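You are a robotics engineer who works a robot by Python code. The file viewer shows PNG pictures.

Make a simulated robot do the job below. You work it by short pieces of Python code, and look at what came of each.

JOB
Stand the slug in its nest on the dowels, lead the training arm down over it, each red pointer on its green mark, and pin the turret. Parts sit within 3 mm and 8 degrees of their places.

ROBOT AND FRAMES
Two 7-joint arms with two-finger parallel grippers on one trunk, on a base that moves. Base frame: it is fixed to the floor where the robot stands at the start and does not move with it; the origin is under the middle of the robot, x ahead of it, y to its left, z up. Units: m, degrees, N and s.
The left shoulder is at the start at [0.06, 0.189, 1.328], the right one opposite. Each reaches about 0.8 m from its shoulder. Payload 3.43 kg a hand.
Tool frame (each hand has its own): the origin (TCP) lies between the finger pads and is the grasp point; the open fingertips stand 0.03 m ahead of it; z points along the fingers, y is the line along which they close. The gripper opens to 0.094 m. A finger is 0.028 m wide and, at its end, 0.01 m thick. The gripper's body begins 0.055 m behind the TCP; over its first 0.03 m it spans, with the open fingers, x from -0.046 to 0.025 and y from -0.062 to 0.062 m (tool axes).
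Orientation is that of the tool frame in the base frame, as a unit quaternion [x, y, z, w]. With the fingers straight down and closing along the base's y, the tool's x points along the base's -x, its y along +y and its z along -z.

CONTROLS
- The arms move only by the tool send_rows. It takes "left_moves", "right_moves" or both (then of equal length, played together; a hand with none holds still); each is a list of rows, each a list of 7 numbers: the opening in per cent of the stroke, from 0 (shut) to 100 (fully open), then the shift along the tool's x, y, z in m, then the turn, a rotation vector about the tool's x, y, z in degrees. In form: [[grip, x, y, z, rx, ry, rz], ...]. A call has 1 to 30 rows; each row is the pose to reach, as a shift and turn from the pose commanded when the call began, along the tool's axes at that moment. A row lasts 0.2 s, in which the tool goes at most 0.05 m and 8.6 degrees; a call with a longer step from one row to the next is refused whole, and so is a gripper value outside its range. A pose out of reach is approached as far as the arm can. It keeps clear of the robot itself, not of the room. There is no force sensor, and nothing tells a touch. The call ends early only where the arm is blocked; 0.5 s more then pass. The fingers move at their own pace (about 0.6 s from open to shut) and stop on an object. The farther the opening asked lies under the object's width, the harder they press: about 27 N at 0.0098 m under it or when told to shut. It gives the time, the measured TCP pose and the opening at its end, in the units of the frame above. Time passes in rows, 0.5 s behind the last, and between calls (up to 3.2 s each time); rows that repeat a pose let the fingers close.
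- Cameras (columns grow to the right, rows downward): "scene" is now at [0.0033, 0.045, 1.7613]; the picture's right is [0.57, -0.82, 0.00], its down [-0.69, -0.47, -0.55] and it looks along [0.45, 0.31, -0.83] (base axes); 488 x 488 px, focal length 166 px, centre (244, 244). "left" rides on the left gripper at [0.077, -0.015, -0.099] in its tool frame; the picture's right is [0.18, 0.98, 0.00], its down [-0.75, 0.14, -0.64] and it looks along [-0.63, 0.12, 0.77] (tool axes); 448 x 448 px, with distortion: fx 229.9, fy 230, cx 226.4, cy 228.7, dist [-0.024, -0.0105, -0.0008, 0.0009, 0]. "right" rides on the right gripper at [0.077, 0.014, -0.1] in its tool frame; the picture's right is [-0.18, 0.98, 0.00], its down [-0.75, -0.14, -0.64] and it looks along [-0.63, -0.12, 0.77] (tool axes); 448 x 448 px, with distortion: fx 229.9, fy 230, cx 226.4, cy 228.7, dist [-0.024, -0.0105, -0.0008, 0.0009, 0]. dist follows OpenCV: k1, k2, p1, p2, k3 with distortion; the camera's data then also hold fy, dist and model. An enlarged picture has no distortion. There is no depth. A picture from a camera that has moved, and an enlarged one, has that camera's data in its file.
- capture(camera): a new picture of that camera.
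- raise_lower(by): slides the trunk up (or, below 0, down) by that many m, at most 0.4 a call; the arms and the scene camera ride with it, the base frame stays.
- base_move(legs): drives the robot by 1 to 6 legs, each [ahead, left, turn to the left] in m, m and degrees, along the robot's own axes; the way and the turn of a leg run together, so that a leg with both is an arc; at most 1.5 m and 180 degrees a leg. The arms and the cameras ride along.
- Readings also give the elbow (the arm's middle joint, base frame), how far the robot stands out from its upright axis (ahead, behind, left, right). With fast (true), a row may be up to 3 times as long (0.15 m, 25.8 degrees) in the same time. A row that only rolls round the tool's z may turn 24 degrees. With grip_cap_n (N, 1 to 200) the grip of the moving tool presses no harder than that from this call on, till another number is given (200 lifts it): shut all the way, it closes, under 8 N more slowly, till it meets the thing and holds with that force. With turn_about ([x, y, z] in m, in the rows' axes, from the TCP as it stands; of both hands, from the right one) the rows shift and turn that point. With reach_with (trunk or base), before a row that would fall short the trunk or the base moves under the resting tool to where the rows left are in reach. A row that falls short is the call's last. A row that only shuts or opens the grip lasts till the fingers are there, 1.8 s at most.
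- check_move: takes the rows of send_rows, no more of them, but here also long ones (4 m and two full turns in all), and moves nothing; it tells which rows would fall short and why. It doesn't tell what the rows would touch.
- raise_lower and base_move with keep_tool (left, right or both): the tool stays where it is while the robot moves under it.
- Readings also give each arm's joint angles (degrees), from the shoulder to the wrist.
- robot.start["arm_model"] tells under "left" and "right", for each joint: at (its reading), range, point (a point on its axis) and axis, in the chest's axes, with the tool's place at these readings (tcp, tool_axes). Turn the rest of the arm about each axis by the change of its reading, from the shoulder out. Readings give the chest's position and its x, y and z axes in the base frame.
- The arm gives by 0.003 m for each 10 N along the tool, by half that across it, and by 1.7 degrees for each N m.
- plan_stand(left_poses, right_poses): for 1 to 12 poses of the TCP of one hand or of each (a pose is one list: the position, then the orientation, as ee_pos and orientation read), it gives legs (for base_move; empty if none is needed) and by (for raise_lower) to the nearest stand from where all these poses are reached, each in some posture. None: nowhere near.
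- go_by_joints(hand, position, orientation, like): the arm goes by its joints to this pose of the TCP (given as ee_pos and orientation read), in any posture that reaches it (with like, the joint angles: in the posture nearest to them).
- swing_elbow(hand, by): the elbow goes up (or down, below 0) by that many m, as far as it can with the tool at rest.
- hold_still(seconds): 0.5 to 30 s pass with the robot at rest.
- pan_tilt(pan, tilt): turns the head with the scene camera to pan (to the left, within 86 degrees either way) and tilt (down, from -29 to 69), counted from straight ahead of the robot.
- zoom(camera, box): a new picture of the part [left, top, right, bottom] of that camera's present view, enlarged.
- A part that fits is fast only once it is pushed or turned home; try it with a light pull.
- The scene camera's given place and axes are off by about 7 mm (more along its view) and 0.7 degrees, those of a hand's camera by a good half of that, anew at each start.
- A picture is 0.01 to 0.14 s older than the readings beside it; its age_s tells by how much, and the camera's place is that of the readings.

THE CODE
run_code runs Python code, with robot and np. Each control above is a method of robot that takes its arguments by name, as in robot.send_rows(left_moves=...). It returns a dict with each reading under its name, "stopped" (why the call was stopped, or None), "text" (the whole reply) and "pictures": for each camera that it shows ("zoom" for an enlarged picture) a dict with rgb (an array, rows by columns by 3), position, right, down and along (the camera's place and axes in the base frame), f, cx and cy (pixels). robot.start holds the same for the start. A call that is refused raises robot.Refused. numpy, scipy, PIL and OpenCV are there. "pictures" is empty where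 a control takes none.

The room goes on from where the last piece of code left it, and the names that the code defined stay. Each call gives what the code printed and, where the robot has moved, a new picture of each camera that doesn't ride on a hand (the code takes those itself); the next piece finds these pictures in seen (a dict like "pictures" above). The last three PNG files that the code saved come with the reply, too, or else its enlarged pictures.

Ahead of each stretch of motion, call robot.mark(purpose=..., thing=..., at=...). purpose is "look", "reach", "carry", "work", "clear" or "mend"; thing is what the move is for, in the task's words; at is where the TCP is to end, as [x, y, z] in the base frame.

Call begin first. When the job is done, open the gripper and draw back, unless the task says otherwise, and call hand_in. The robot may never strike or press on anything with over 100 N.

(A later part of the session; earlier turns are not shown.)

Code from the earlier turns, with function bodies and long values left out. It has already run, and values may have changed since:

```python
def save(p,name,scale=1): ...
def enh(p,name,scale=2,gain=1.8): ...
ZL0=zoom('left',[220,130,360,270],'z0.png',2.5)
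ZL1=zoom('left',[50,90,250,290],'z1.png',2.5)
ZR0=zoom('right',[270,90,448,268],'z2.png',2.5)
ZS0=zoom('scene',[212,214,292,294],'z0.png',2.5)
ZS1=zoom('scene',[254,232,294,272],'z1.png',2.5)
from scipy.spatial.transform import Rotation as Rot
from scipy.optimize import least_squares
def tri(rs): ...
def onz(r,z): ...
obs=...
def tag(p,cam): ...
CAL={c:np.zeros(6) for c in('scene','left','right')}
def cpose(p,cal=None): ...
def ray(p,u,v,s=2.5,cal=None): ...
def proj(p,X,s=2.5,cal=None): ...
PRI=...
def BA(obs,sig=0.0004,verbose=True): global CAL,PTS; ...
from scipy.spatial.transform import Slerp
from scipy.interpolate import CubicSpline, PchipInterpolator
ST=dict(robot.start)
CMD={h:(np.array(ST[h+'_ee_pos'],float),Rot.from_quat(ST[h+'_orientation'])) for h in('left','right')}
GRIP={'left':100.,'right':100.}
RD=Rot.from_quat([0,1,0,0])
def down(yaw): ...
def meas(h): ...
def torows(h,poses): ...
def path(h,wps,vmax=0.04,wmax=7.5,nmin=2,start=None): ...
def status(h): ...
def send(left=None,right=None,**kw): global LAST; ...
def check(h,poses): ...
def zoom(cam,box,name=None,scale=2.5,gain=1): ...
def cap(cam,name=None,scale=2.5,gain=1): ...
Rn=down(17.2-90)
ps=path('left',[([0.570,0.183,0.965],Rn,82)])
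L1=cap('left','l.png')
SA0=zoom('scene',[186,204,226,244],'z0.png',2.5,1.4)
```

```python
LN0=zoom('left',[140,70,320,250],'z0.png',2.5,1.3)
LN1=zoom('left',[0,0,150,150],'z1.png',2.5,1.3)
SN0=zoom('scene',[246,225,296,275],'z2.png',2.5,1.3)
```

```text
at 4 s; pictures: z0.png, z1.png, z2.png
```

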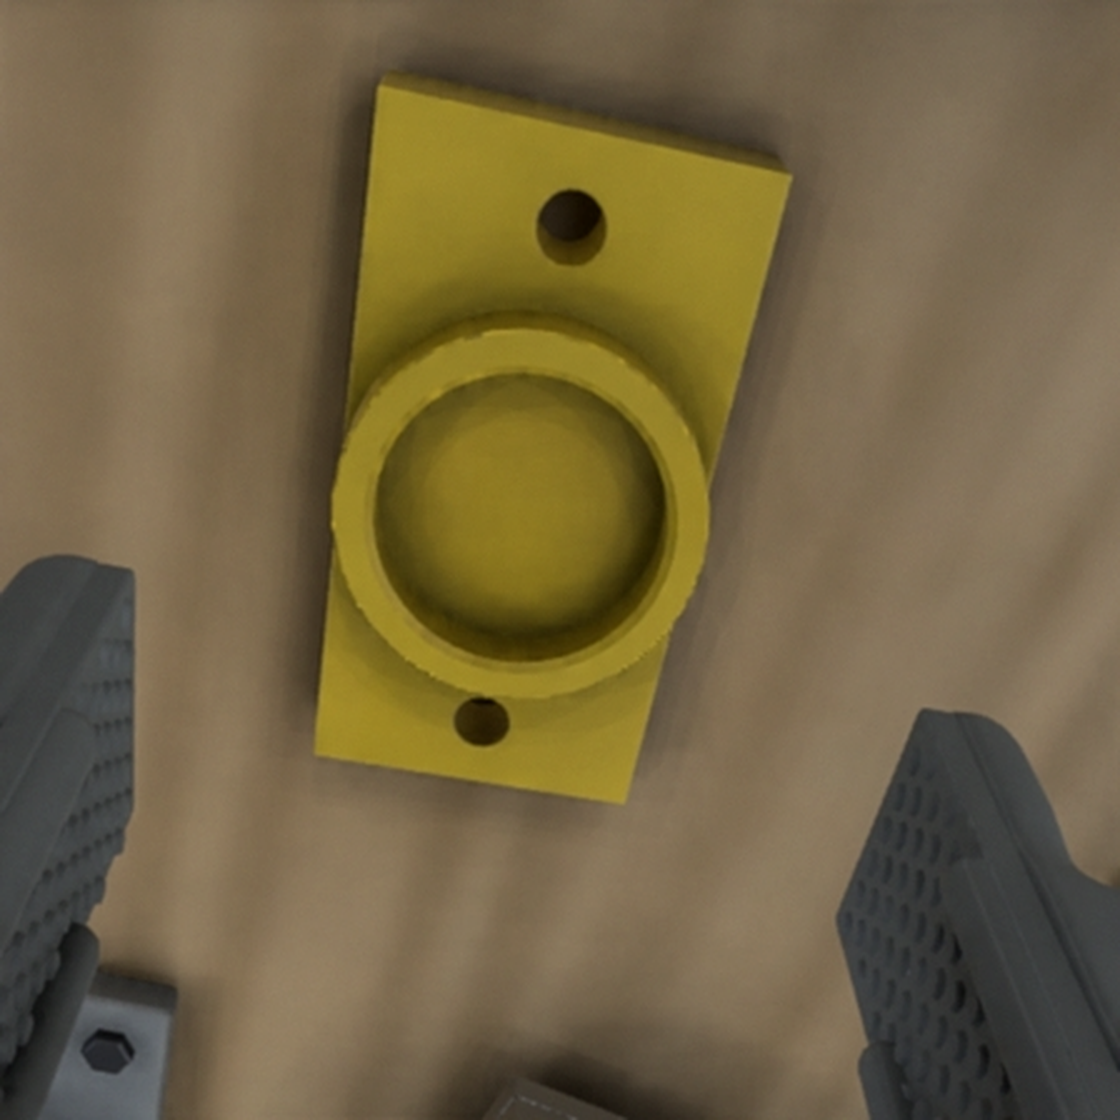

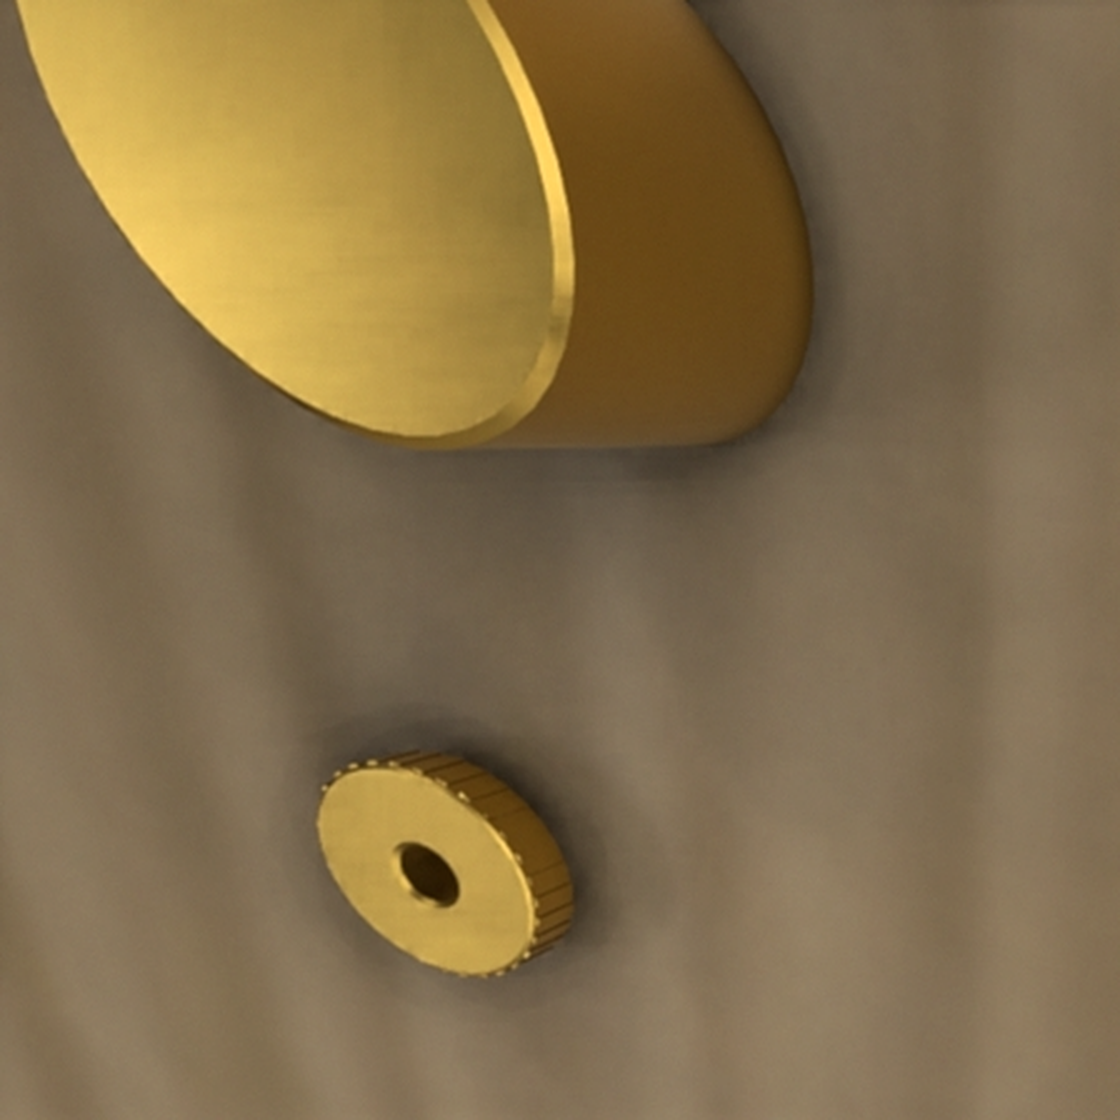

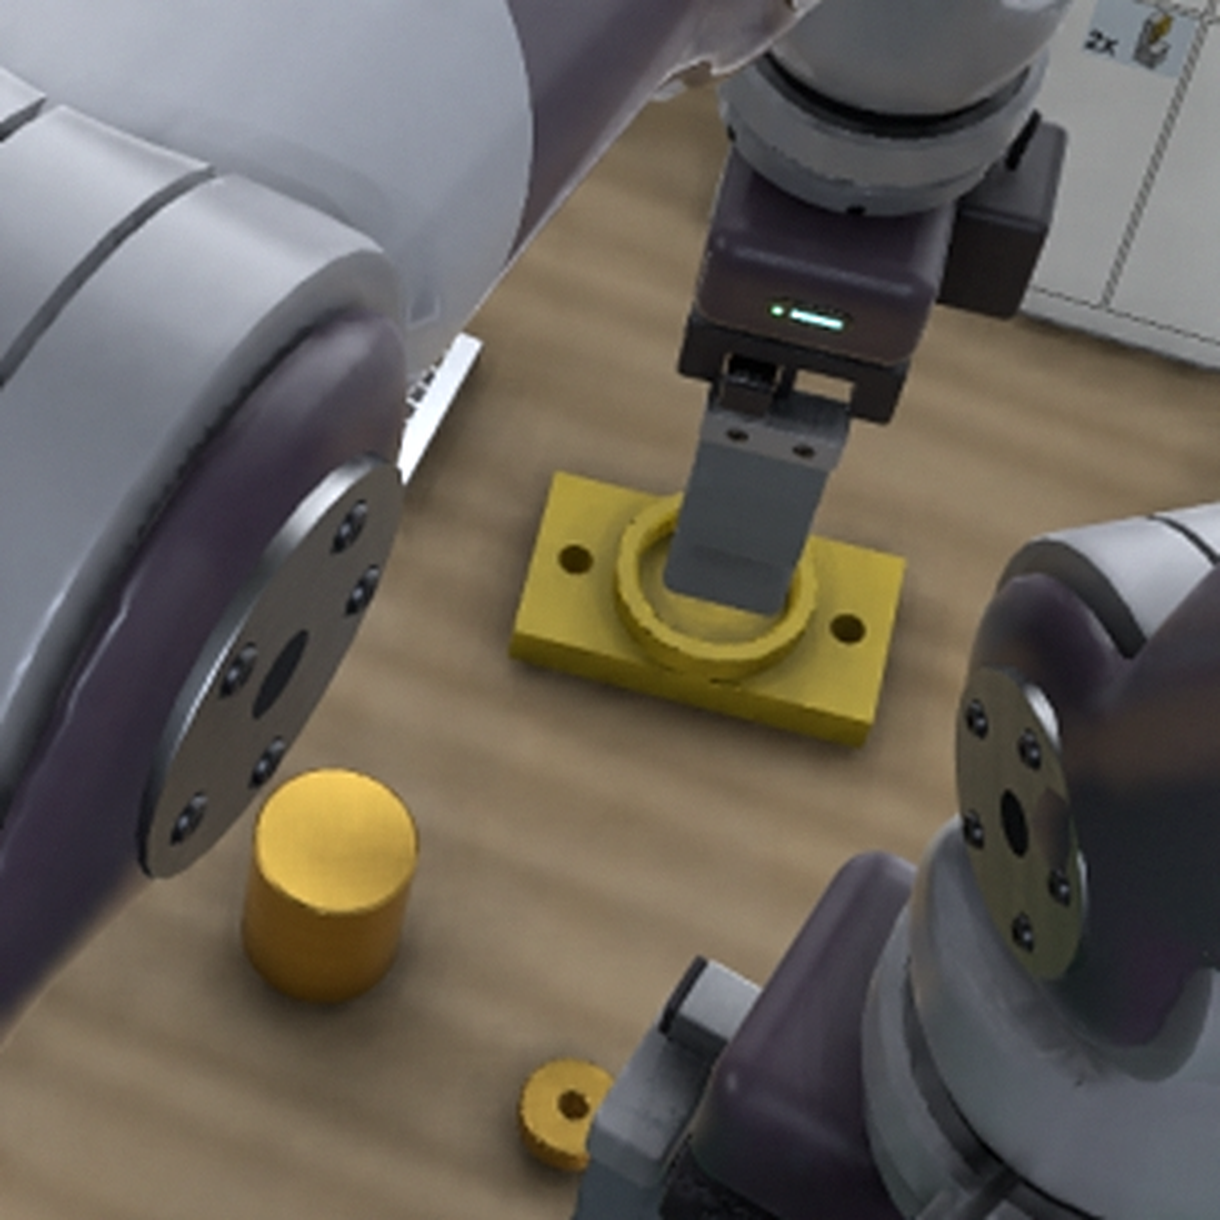

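```python
obs['nestholeR']+=[(ZS1,821,572),(LN0,482,722),(SN0,849,628)]
obs['nestholeL']=[(ZS1,480,485),(LN0,572,227),(SN0,575,559)]
obs['nestBL']=[(ZS1,457,376),(LN0,793,175),(SN0,557,472)]
obs['nestBR']=[(ZS1,891,485),(LN0,626,804),(SN0,906,560),(ZR0,158,991)]
obs['nestFR']=[(ZS1,850,690),(LN0,314,755),(SN0,873,725),(ZR0,116,901)]
obs['nestFL']=[(ZS1,401,574),(LN0,379,84),(SN0,513,631)]
obs['smallgear']+=[(LN1,426,874),(SN0,573,1104)]
obs['boltFL']=[(SA0,320,905),(ZL0,861,273)]
obs['cornerFL']=[(SA0,248,940),(ZL0,916,222)]
obs['socket']=[(SA0,517,866),(ZL0,682,361)]
obs['lug0']=[(SA0,367,716),(ZL0,862,439)]
obs['greenT']=[(SA0,722,813),(ZL0,538,470)]
obs['pintop'].append((SA0,1050,1001))
obs['board2BL']=[(ZS0,966,303),(ZS1,648,57),(L1,917,366)]
obs['boardBR'].append((L1,1031,206))
BA(obs)
pm,Rm=meas('left')
for uv in [(133,572),(133,805),(922,709),(838,920)]:
    for cal in (None,{'left':np.zeros(6)}):
        o,d=ray(LN0,*uv,cal=cal); print(uv,onz((Rm.inv().apply(o-pm),Rm.inv().apply(d)),0.03),end=' ')
    print()
print(ST['left_gripper_width'])
```

```text
scene [-0.1808  0.2451  0.2222] [ 2.5359  1.7036 -0.238 ]
left [ 0.139   0.0749 -0.0371] [0.8356 0.8984 2.77  ]
right [ 0.1812  0.2339 -0.0014] [ 0.4728 -0.8665 -3.6177]
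boltFR [0.4553 0.3469 0.8649] [0.2 0.1 0.3]
boltBR [0.5945 0.3788 0.8651] [0.3 0.1 0.2]
dowelR [0.557  0.3871 0.8805] [0.2 0.2 0.3]
dowelL [0.5407 0.4567 0.8819] [0. 0.]
blueBig [0.3493 0.3102 0.8614] [0.1 0.1 0.1]
blueSmall [0.3809 0.3043 0.8612] [0.2 0.1 0.1]
slugtop [0.434  0.22   0.8992] [0.3 0.3]
pintop [0.4254 0.5051 0.9125] [0.3 0.3 0.4 0.1]
nestholeR [0.5785 0.1498 0.8647] [0.2 0.  0.1 0.2 0.1]
smallgear [0.4223 0.143  0.8646] [0.1 0.  0.2 0.  0.1]
cornerFR [0.4469 0.3325 0.8606] [0.2 0.1 0. ]
labelFR [0.5097 0.37   0.8626] [0.3 0.1 0.2]
cornerBR [0.6091 0.3707 0.8618] [0.7 0.4 0.3]
boardBR [0.6737 0.2986 0.8564] [0.2 0.1 0.2]
nestholeL [0.5571 0.2184 0.8649] [0.1 0.  0.1]
nestBL [0.5788 0.236  0.8638] [0.1 0.1 0.1]
nestBR [0.6059 0.1473 0.8646] [0.2 0.2 0.5 0.4]
nestFR [0.557  0.1317 0.8638] [0.5 0.3 0.2 0.5]
nestFL [0.5294 0.2211 0.8643] [0.2 0.2 0.1]
boltFL [0.378  0.6798 0.8661] [0.1 0.1]
cornerFL [0.3647 0.6907 0.8598] [0.1 0.1]
socket [0.3971 0.6308 0.8959] [0. 0.]
lug0 [0.4062 0.6808 0.9024] [0.2 0.2]
greenT [0.4382 0.6111 0.8849] [0. 0.]
board2BL [0.6842 0.2448 0.8533] [0.4 0.3 0.1]
(133, 572) [ 0.0136 -0.0431  0.03  ] (133, 572) [ 0.0148 -0.0448  0.03  ] 
(133, 805) [-0.0128 -0.043   0.03  ] (133, 805) [-0.0121 -0.0448  0.03  ] 
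(922, 709) [0.0136 0.0359 0.03  ] (922, 709) [0.0147 0.0352 0.03  ] 
(838, 920) [-0.0137  0.036   0.03  ] (838, 920) [-0.013   0.0353  0.03  ] 
0.0772
at 4 s; pictures: none, as the robot has not moved
```

```python
TIPS=[]  # (picture, tcp pos, tcp rot, opening, [(u,v,sx,sy)])
TIPS.append((LN0,pm,Rm,0.0772,[(133,572,1,-1),(133,805,-1,-1),(922,709,1,1),(838,920,-1,1)]))
def BA(obs,sig=0.0004,verbose=True,extra=None):
    global CAL,PTS,TIPPAR
    keys=[k for k in obs if len(obs[k])>1]
    X0=np.concatenate([CAL[c] for c in CAL]+[[0.0136,0.0005]]+[tri([ray(*a) for a in obs[k]])[0] for k in keys])
    def f(x):
        cal={c:x[6*i:6*i+6] for i,c in enumerate(CAL)}
        r=[cal[c]/PRI[c] for c in cal]+[[(x[18]-0.0138)/0.0005,(x[19]-0.0005)/0.0007]]
        for p,pm,Rm,w,L in TIPS:
            for u,v,sx,sy in L:
                X=pm+Rm.apply([sx*x[18],sy*(w/2+x[19]),0.03]); o,d=ray(p,u,v,cal=cal); r.append(np.cross(X-o,d)/0.0003)
        for i,k in enumerate(keys):
            X=x[20+3*i:23+3*i]
            for a in obs[k]:
                o,d=ray(*a,cal=cal); r.append(np.cross(X-o,d)/sig)
        return np.concatenate(r)
    n=len(f(X0)); 
    s=least_squares(f,X0,x_scale=0.001,loss='soft_l1',f_scale=2,max_nfev=25)
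    CAL={c:s.x[6*i:6*i+6] for i,c in enumerate(CAL)}; TIPPAR=s.x[18:20]
    PTS={k:s.x[20+3*i:23+3*i] for i,k in enumerate(keys)}
    for c in CAL: print(c,np.degrees(CAL[c][:3]),CAL[c][3:]*1000)
    print('tips',TIPPAR,'cost',s.cost)
    if verbose:
        for k in keys: print(k,PTS[k],np.round(tri([ray(*a) for a in obs[k]])[1]*1000,1))
BA(obs)
for uv in [(133,572),(133,805),(922,709),(838,920)]:
    o,d=ray(LN0,*uv); print(uv,onz((Rm.inv().apply(o-pm),Rm.inv().apply(d)),0.03))
c=(PTS['nestholeL']+PTS['nestholeR'])/2; d=PTS['nestholeL']-PTS['nestholeR']; print(c,np.linalg.norm(d),np.degrees(np.arctan2(d[1],d[0])))
d=PTS['dowelL']-PTS['dowelR']; print((PTS['dowelL']+PTS['dowelR'])/2,np.linalg.norm(d),np.degrees(np.arctan2(d[1],d[0])))
d=PTS['boltFL']-PTS['boltFR']; print(np.linalg.norm(d),np.degrees(np.arctan2(d[1],d[0])))
for uv in [(838,720),(397,606)]: 
    print([onz(ray(ZS1,*uv),z) for z in (0.85,0.853)])
```

```text
scene [-0.1577  0.3429  0.0613] [ 1.0688  1.1087 -3.7622]
left [ 0.1125 -0.1781 -0.2495] [5.0716 1.4774 3.1552]
right [ 0.0376  0.1943 -0.129 ] [ 0.236  -0.4586 -3.6595]
tips [0.0135 0.0009] cost 17.625157529564348
boltFR [0.4577 0.348  0.8625] [0.2 0.1 0.3]
boltBR [0.5977 0.3802 0.863 ] [0.4 0.2 0.2]
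dowelR [0.5599 0.3886 0.8783] [0.2 0.2 0.3]
dowelL [0.5436 0.4588 0.8793] [0. 0.]
blueBig [0.351  0.3109 0.8588] [0.1 0.  0.1]
blueSmall [0.3828 0.305  0.8587] [0.2 0.1 0.1]
slugtop [0.4362 0.2202 0.8975] [0.3 0.3]
pintop [0.4277 0.5077 0.9091] [0.3 0.2 0.4 0.1]
nestholeR [0.5819 0.1497 0.863 ] [0.2 0.1 0.1 0.1 0.1]
smallgear [0.4243 0.1425 0.8634] [0.1 0.1 0.2 0.1 0.1]
cornerFR [0.4492 0.3335 0.8582] [0.1 0.1 0. ]
labelFR [0.5123 0.3713 0.8602] [0.3 0.1 0.2]
cornerBR [0.6123 0.3721 0.8598] [0.7 0.4 0.3]
boardBR [0.6772 0.2994 0.8551] [0.2 0.1 0.2]
nestholeL [0.5604 0.2188 0.8627] [0.1 0.1 0.1]
nestBL [0.5823 0.2365 0.8615] [0.1 0.1 0.1]
nestBR [0.6096 0.1473 0.863 ] [0.2 0.2 0.5 0.4]
nestFR [0.5602 0.1315 0.8622] [0.5 0.4 0.2 0.6]
nestFL [0.5324 0.2214 0.8622] [0.2 0.1 0.1]
boltFL [0.3792 0.6826 0.8632] [0.1 0.1]
cornerFL [0.3658 0.6935 0.8569] [0.1 0.1]
socket [0.3987 0.634  0.8925] [0. 0.]
lug0 [0.4075 0.6838 0.8997] [0.2 0.2]
greenT [0.4402 0.6141 0.8817] [0. 0.]
board2BL [0.6881 0.2454 0.8515] [0.4 0.3 0.2]
(133, 572) [ 0.0134 -0.0396  0.03  ]
(133, 805) [-0.0132 -0.0395  0.03  ]
(922, 709) [0.0136 0.0394 0.03  ]
(838, 920) [-0.0137  0.0396  0.03  ]
[0.5712 0.1842 0.8629] 0.07229232636587693 107.27802016319536
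[0.5517 0.4237 0.8788] 0.07207189641037053 103.11016103181389
0.34369265975123886 103.19557711544184
[array([0.5604, 0.1318, 0.85  ]), array([0.5585, 0.1315, 0.853 ])]
[array([0.5324, 0.2208, 0.85  ]), array([0.5307, 0.2202, 0.853 ])]
at 4 s; pictures: none, as the robot has not moved
```

```python
def off(h): return meas(h)[0]-CMD[h][0]
tgt=np.array([0.5712,0.1842,0.8825])-off('left')
ps=path('left',[(tgt,Rn,74)],vmax=0.025)
ps+=[(tgt,Rn,0)]
send(left=ps)
LG0=zoom('left',[120,100,320,300],'z0.png',2.5,1.3); PG0=meas('left')
```

```text
left pos [0.5695 0.1833 0.8831] err mm [ 0.2  0.6 -0.1] rot err [0.2  0.28 0.05] w 0.0514 j [-0.7, 89.3, 6.3, 46.1, -0.3, 38.4, -71.9] elbow [0.373, 0.1838, 1.2806]
t 6.3 stopped None chest [0.002, 0.0005, 1.3277]
at 6 s; pictures: scene, z0.png
```

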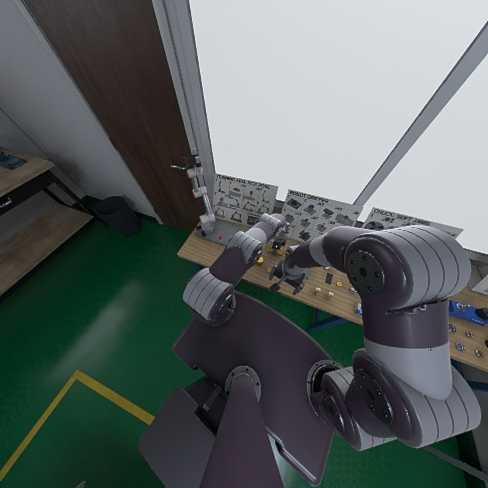

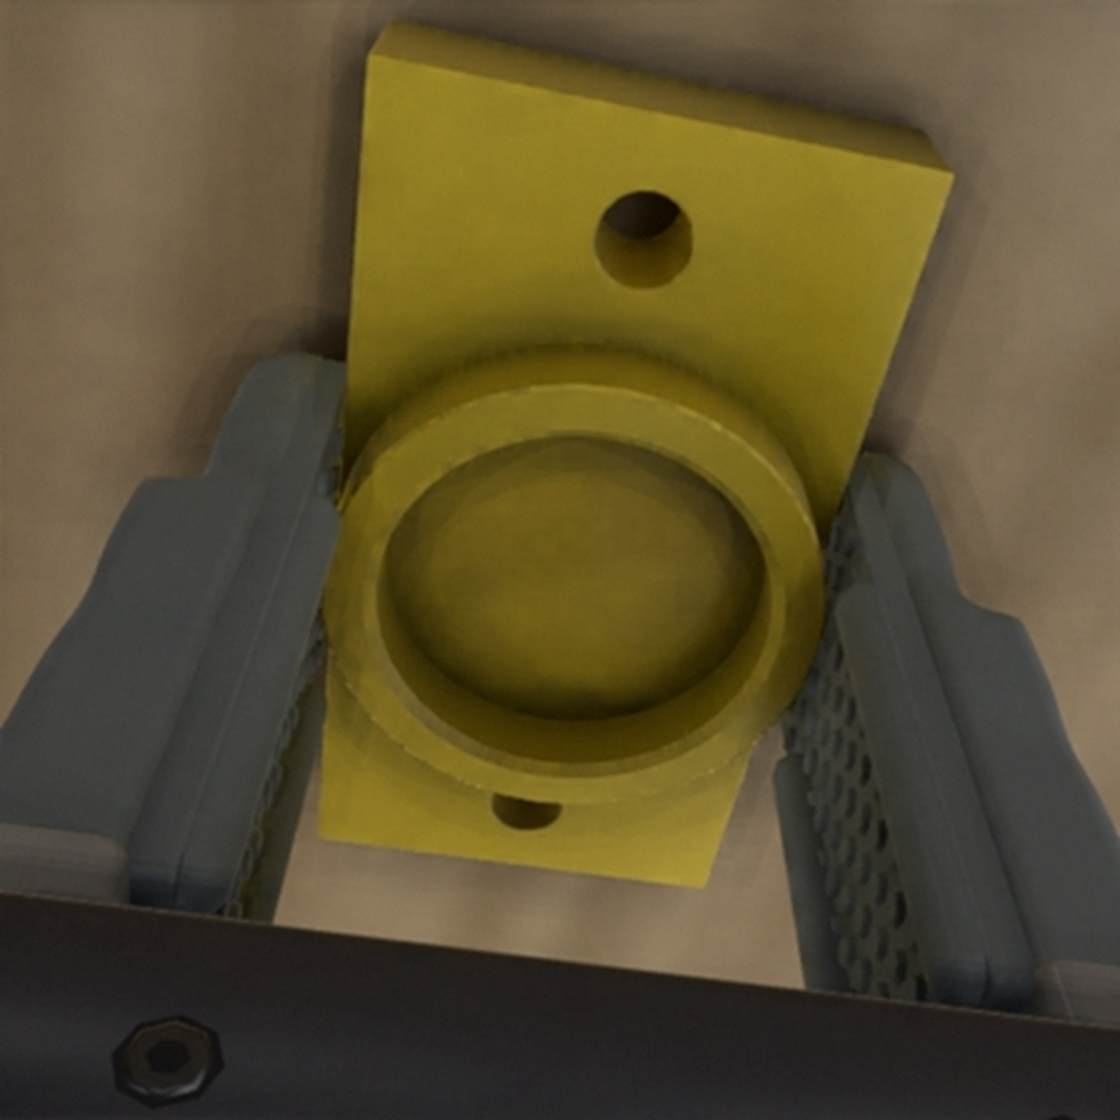

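```python
def intool(p,P,u,v,z):
    o,d=ray(p,u,v); return onz((P[1].inv().apply(o-P[0]),P[1].inv().apply(d)),z)
for uv in [(644,239),(371,52),(954,174),(705,886),(319,837),(526,808)]: print(uv,intool(LG0,PG0,*uv,0.0207))
for uv in [(391,22),(922,129)]: print(uv,intool(LG0,PG0,*uv,0.0327))
YAW=13.15
eB=np.array([np.cos(np.radians(YAW)),np.sin(np.radians(YAW)),0]); eL=np.array([-eB[1],eB[0],0]); eZ=np.array([0,0,1.])
Rd=down(YAW-90)
DC=np.array([0.5517,0.4237,0])
o=np.array([0.001,0.001,-0.0004])
p0=CMD['left'][0]
hov=DC+eZ*0.928-eL*0.022-o
robot.mark(purpose='carry',thing='nest',at=[0.5517,0.4237,0.893])
ps=path('left',[(p0+[0,0.002,0.035],Rn,0),(p0+[-0.003,0.04,0.062],Rn,0),(hov-eL*0.06+eZ*0.014,Rd,0),(hov,Rd,0)],vmax=0.035)
send(left=ps)
LH0=zoom('left',[140,60,320,240],'z0.png',2.5,1.3); PH0=meas('left')
RH0=zoom('right',[350,140,448,238],'z1.png',2.5,1.5)
```

```text
(644, 239) [0.0374 0.003  0.0207]
(371, 52) [ 0.0482 -0.0227  0.0207]
(954, 174) [0.048  0.0287 0.0207]
(705, 886) [-0.0458  0.0291  0.0207]
(319, 837) [-0.0462 -0.0226  0.0207]
(526, 808) [-0.0359  0.0031  0.0207]
(391, 22) [ 0.0481 -0.0225  0.0327]
(922, 129) [0.0484 0.028  0.0327]
left pos [0.5557 0.4021 0.9292] err mm [-0.   0.8  0.8] rot err [0.   0.   0.09] w 0.0514 j [23.2, 87.7, 3.5, 42.3, 0.0, 46.2, -100.0] elbow [0.3524, 0.313, 1.2985]
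t 8.7 stopped None chest [0.0029, 0.0014, 1.3277]
at 9 s; pictures: scene, z0.png, z1.png
```

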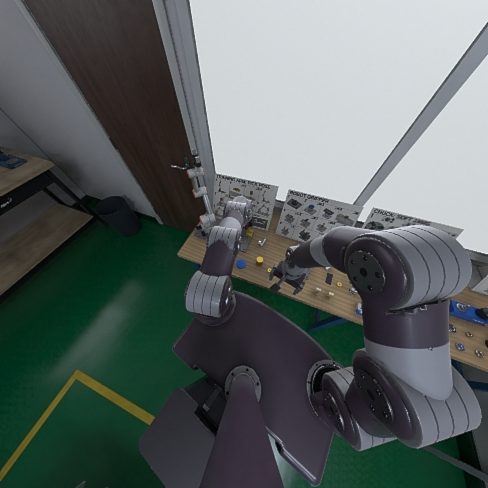

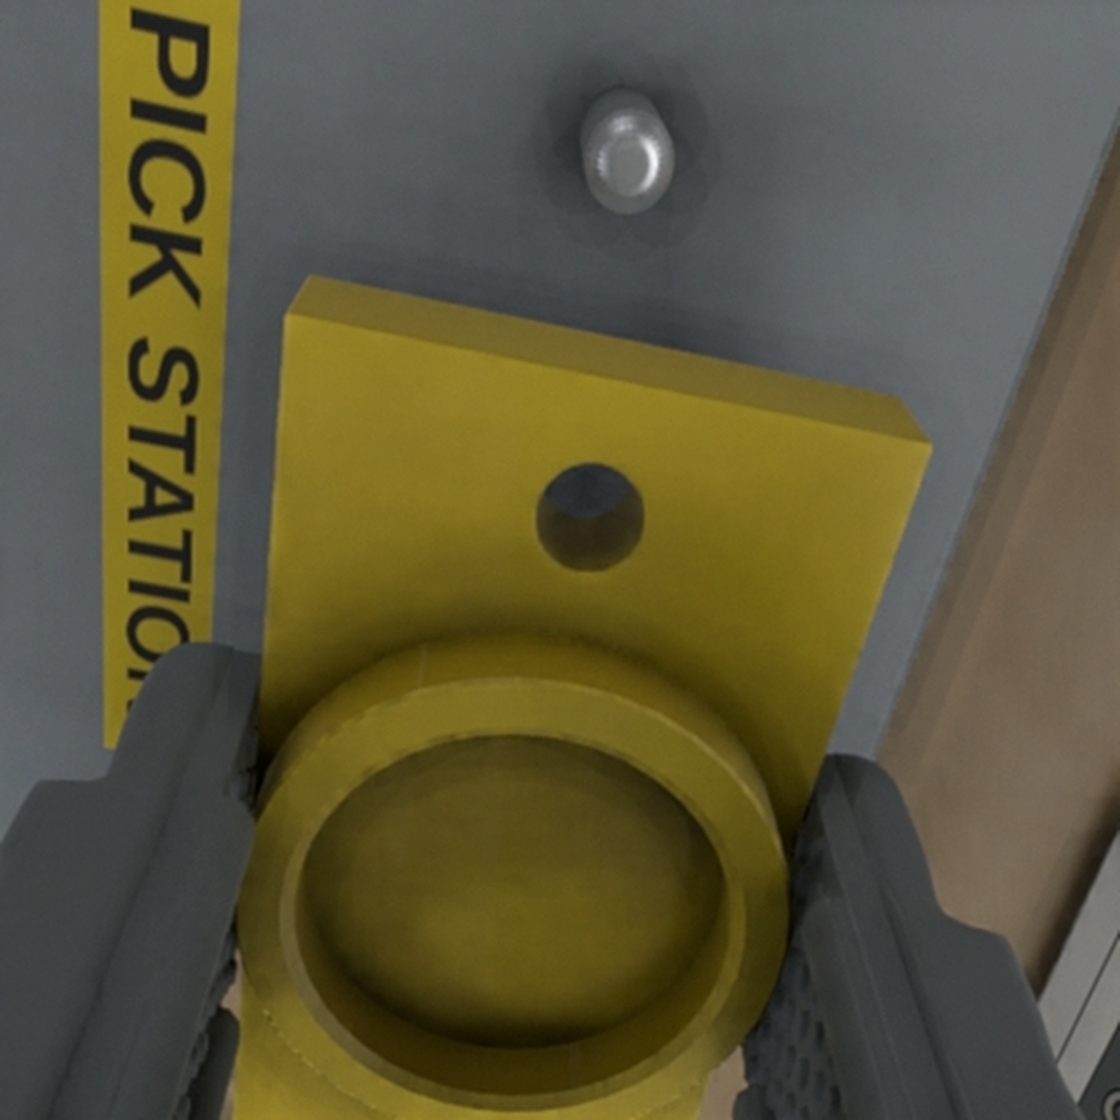

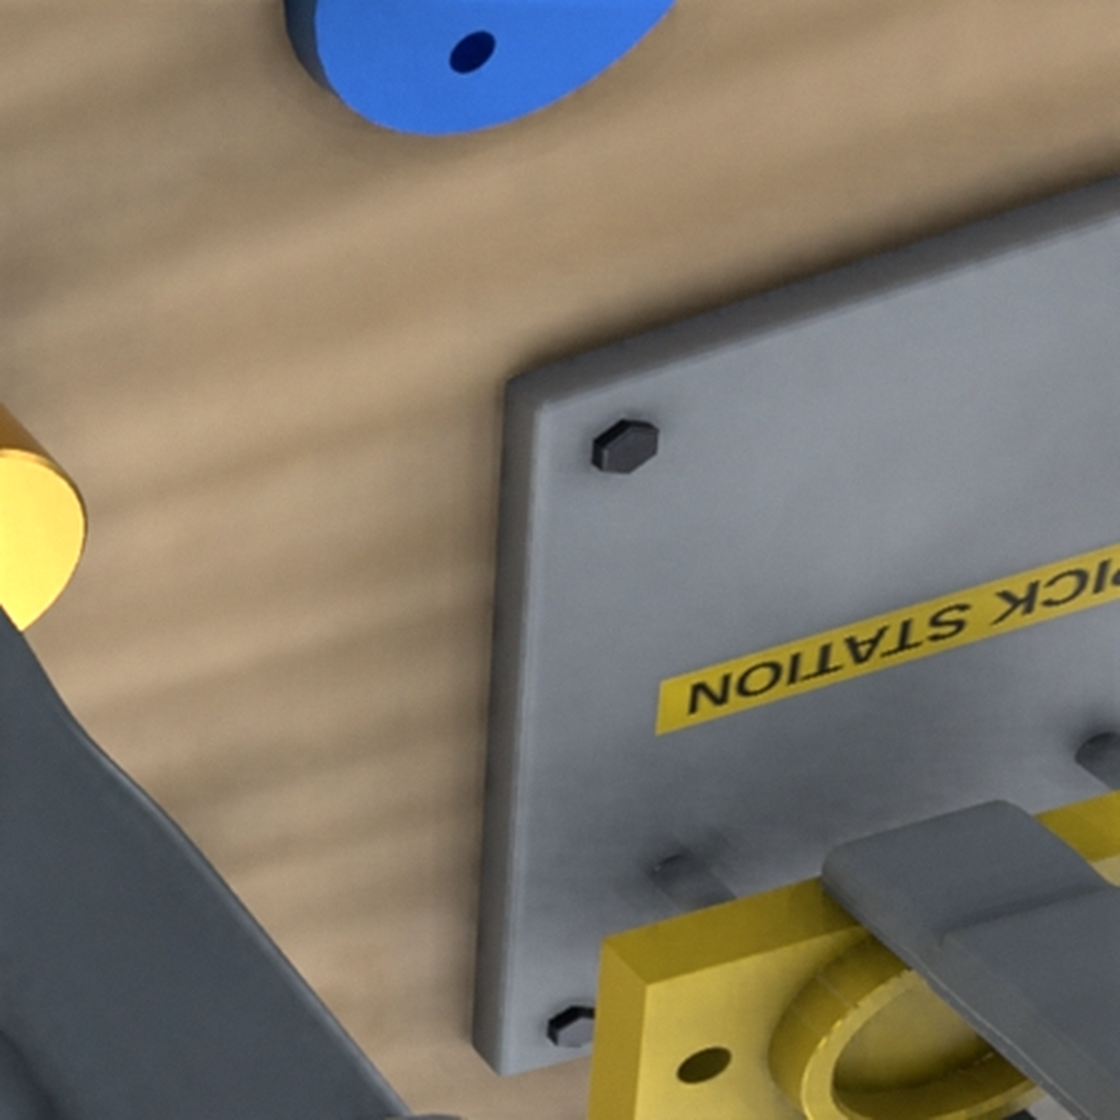

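```python
P00=(np.array(robot.start['left_ee_pos']),Rot.from_quat(robot.start['left_orientation']))
for n,p,P in(('start',ZL0,P00),('hover',LN0,(pm,Rm)),('grip',LG0,PG0),('now',LH0,PH0)):
    print(n,P[1].inv().apply(p['position']-P[0]),P[1].inv().apply(p['right']),P[1].inv().apply(p['along']),p['f'],p['cx'],p['cy'])
print([intool(ZL1,P00,*uv,0.03) for uv in[(551,394),(559,612)]],[intool(ZL0,P00,*uv,0.03) for uv in[(650,449),(528,712)]])
print('grip tips',intool(LG0,PG0,345,362,0.03),intool(LG0,PG0,862,452,0.03))
print('now',[intool(LH0,PH0,*uv,0.0207) for uv in[(590,517),(285,314),(932,444)]])
print('dowel',onz(ray(LH0,629,168),0.879),intool(LH0,PH0,629,168,0.9292-0.879))
print('label',onz(ray(LH0,104,747),0.860),PTS['labelFR'])
```

```text
start [ 0.077  -0.014  -0.0984] [ 0.1844  0.9828 -0.0012] [-0.6314  0.1194  0.7662] 725.9 20.3 315.9
hover [ 0.0771 -0.0163 -0.0995] [0.1819 0.9833 0.0022] [-0.6309  0.115   0.7672] 561.2 215.3 394.9
grip [ 0.0788 -0.0138 -0.098 ] [ 0.1837  0.983  -0.001 ] [-0.6327  0.119   0.7652] 507.4 238.9 288.6
now [ 0.0765 -0.0139 -0.0994] [ 0.1834  0.983  -0.0034] [-0.6314  0.1204  0.766 ] 560.0 215.3 419.8
[array([ 0.0138, -0.0448,  0.03  ]), array([-0.0138, -0.0449,  0.03  ])] [array([0.0138, 0.0506, 0.03  ]), array([-0.0128,  0.0503,  0.03  ])]
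grip tips [ 0.0158 -0.0244  0.03  ] [0.016  0.0323 0.03  ]
now [array([0.0348, 0.0033, 0.0207]), array([ 0.0455, -0.0229,  0.0207]), array([0.0457, 0.0294, 0.0207])]
dowel [0.546  0.4575 0.879 ] [0.0561 0.0032 0.0502]
label [0.5135 0.369  0.86  ] [0.5123 0.3713 0.8602]
at 9 s; pictures: none, as the robot has not moved
```

```python
zt=0.9292-0.860
for a,b in(((241,0),(214,640)),((98,0),(104,747)),((1120,113),(880,750))):
    d=intool(LH0,PH0,*a,zt)-intool(LH0,PH0,*b,zt); print('plate dir in tool',np.degrees(np.arctan2(d[1],d[0])))
for a,b in(((285,314),(261,700)),((932,444),(826,760))):
    d=intool(LH0,PH0,*a,0.02)-intool(LH0,PH0,*b,0.02); print('nest dir in tool',np.degrees(np.arctan2(d[1],d[0])))
d=intool(LH0,PH0,932,444,0.02)-intool(LH0,PH0,285,314,0.02); print(np.degrees(np.arctan2(d[1],d[0]))-90)
```

```text
plate dir in tool 0.052108079746360975
plate dir in tool 0.21010906054388362
plate dir in tool -0.21135764217114184
nest dir in tool -0.17847960490397546
nest dir in tool -0.9976048554735912
-0.13676943214166215
at 9 s; pictures: none, as the robot has not moved
```

```python
p0=CMD['left'][0]; a=p0+eL*0.0211
ps=path('left',[(a-eZ*0.008,Rd,0)],vmax=0.012)
b=a.copy(); b[2]=0.890
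ps+=path('left',[(b,Rd,0)],vmax=0.007,start=ps[-1])
send(left=ps)
LH1=zoom('left',[140,80,320,260],'z0.png',2.5,1.3); PH1=meas('left')
RH1=zoom('right',[350,140,448,238],'z1.png',2.5,1.5)
```

```text
left pos [0.55   0.4231 0.8961] err mm [-0.9  1.3  6.1] rot err [0.   0.   0.09] w 0.0514 j [25.4, 101.7, -3.1, 28.8, -0.2, 52.5, -102.2] elbow [0.3373, 0.3199, 1.2387]
t 10.7 stopped None chest [0.0009, 0.0003, 1.3285]
at 11 s; pictures: scene, z0.png, z1.png
```

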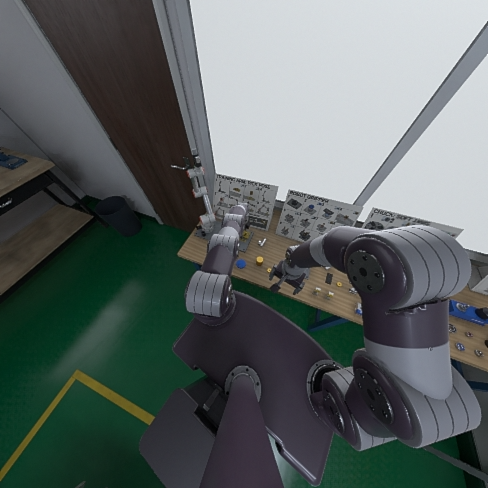

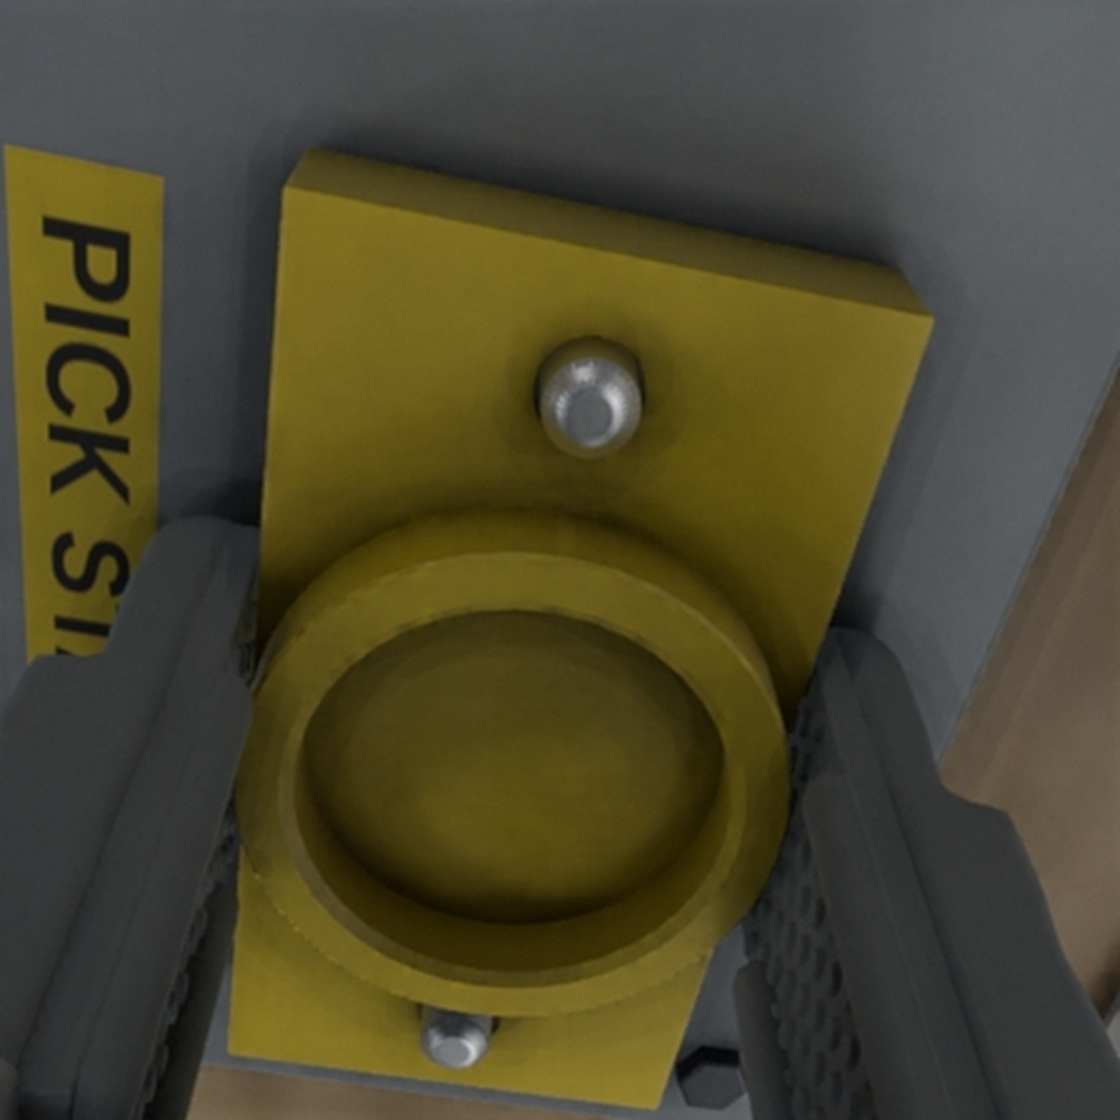

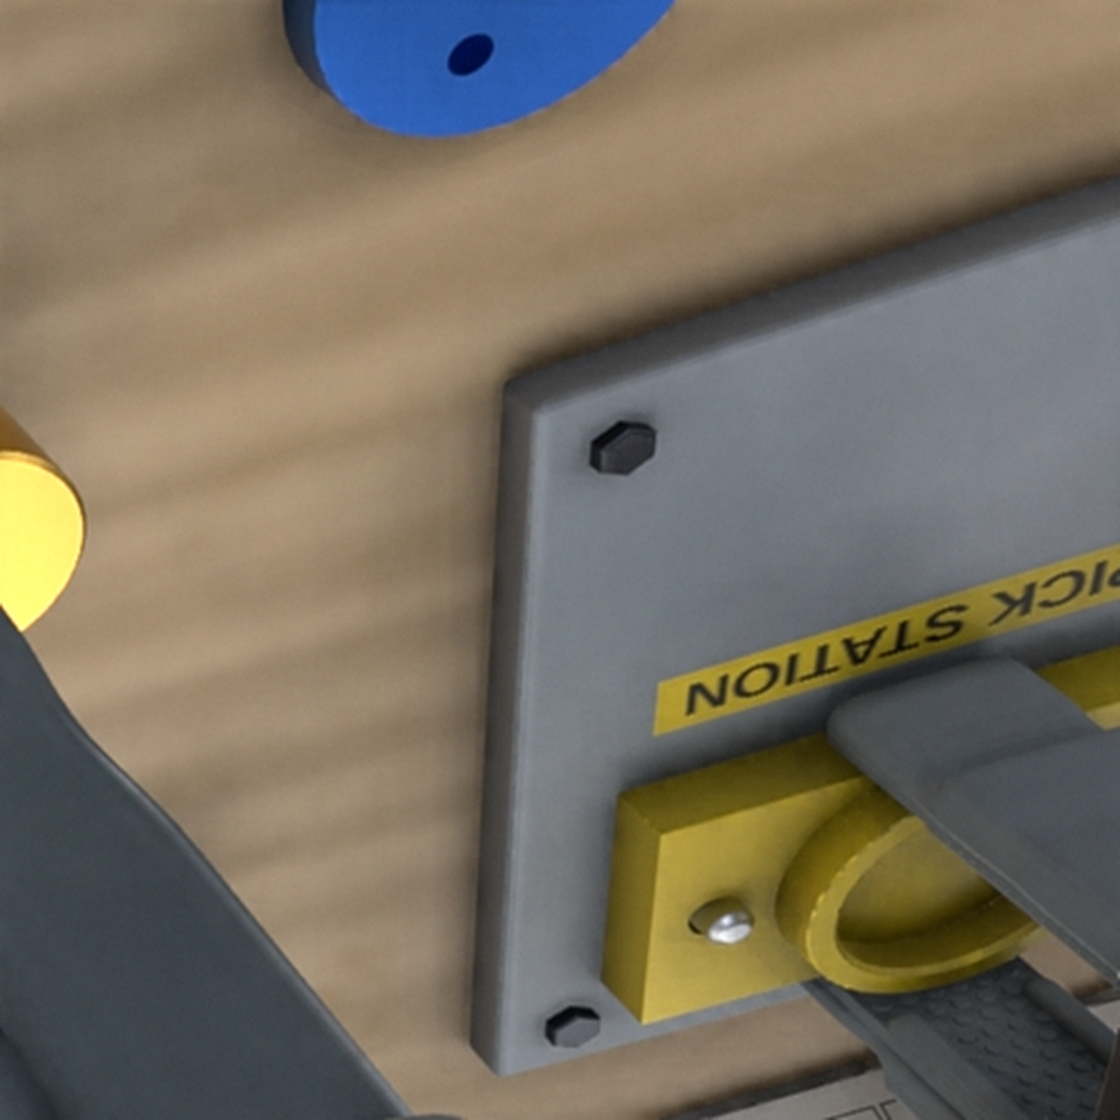

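```python
for z in (0.860,0.862):
    A=onz(ray(RH1,617,797),z); B=onz(ray(RH1,601,984),z); lab=onz(ray(RH1,653,735),z); lab0=onz(ray(ZR0,839,724),z); db=onz(ray(ZR0,853,803),z)+(lab-lab0)
    print(z,'corner rel dowel base',(A-db)@eB,(A-db)@eL,(B-db)@eB,(B-db)@eL,lab-lab0,db)
def zon(r,X):  # height on ray r nearest to the vertical through X
    o,d=r; t=((X[:2]-o[:2])@d[:2])/(d[:2]@d[:2]); return o+t*d
A=onz(ray(RH1,617,797),0.86); print('nest top',zon(ray(RH1,663,833),A))
A=onz(ray(RH1,540,412),0.86); print('plate bottom',zon(ray(RH1,506,382),A))
A=onz(ray(RH1,499,1075),0.86); print('plate bottom',zon(ray(RH1,471,1041),A))
print('dowel top',zon(ray(RH1,733,929),onz(ray(ZR0,853,803),0.86)))
```

```text
0.86 corner rel dowel base -0.026512324151687257 -0.012407274958833649 0.024722223300747914 -0.012179783244108029 [-0.0029 -0.0007  0.    ] [0.5591 0.3899 0.86  ]
0.862 corner rel dowel base -0.026374708778147706 -0.012342811928011442 0.024593487472763496 -0.012116502866291833 [-0.0029 -0.0007  0.    ] [0.5572 0.3881 0.862 ]
nest top [0.5355 0.3724 0.8728]
plate bottom [0.4466 0.333  0.8492]
plate bottom [0.6089 0.3705 0.8491]
dowel top [0.5609 0.3918 0.8748]
at 11 s; pictures: none, as the robot has not moved
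```

```python
p0=CMD['left'][0].copy(); NESTCMD=p0.copy()
robot.mark(purpose='clear',thing='nest',at=[0.55,0.423,0.93])
send(left=[(p0+eZ*0.005,Rd,76)]+[(p0+eZ*0.006,Rd,76)])
sl=np.array([0.4355,0.2200,0.899])-np.array([0.0003,0.0008,0.0003])
robot.mark(purpose='reach',thing='slug',at=[0.436,0.22,0.899])
ps=path('left',[(p0+eZ*0.04,Rd,76),(p0+eZ*0.068+(sl-p0)*[0.2,0.2,0],Rd,76),(sl+eZ*0.066-(sl-p0)*[0.15,0.15,0],Rd,76),(sl+eZ*0.042,Rd,76)],vmax=0.038)
send(left=ps)
LS0=zoom('left',[140,80,320,260],'z0.png',2.5,1.3); PS0=meas('left')
SS0=zoom('scene',[186,204,266,284],'z1.png',2.5,1.4)
```

```text
left pos [0.5501 0.4229 0.8968] err mm [-0.8  1.1  0.8] rot err [-0.02  0.16  0.09] w 0.0716 j [25.5, 100.0, -2.1, 30.5, -0.2, 51.7, -102.2] elbow [0.3373, 0.3218, 1.2417]
t 11.5 stopped None chest [0.0024, 0.001, 1.3277]
left pos [0.4349 0.2189 0.9399] err mm [-0.3 -0.3 -0.8] rot err [0.   0.   0.17] w 0.0716 j [4.4, 55.6, 25.7, 88.7, -1.0, 9.9, -80.2] elbow [0.3513, 0.2105, 1.4059]
t 13.8 stopped None chest [0.0017, 0.0006, 1.3284]
at 14 s; pictures: scene, z0.png, z1.png
```

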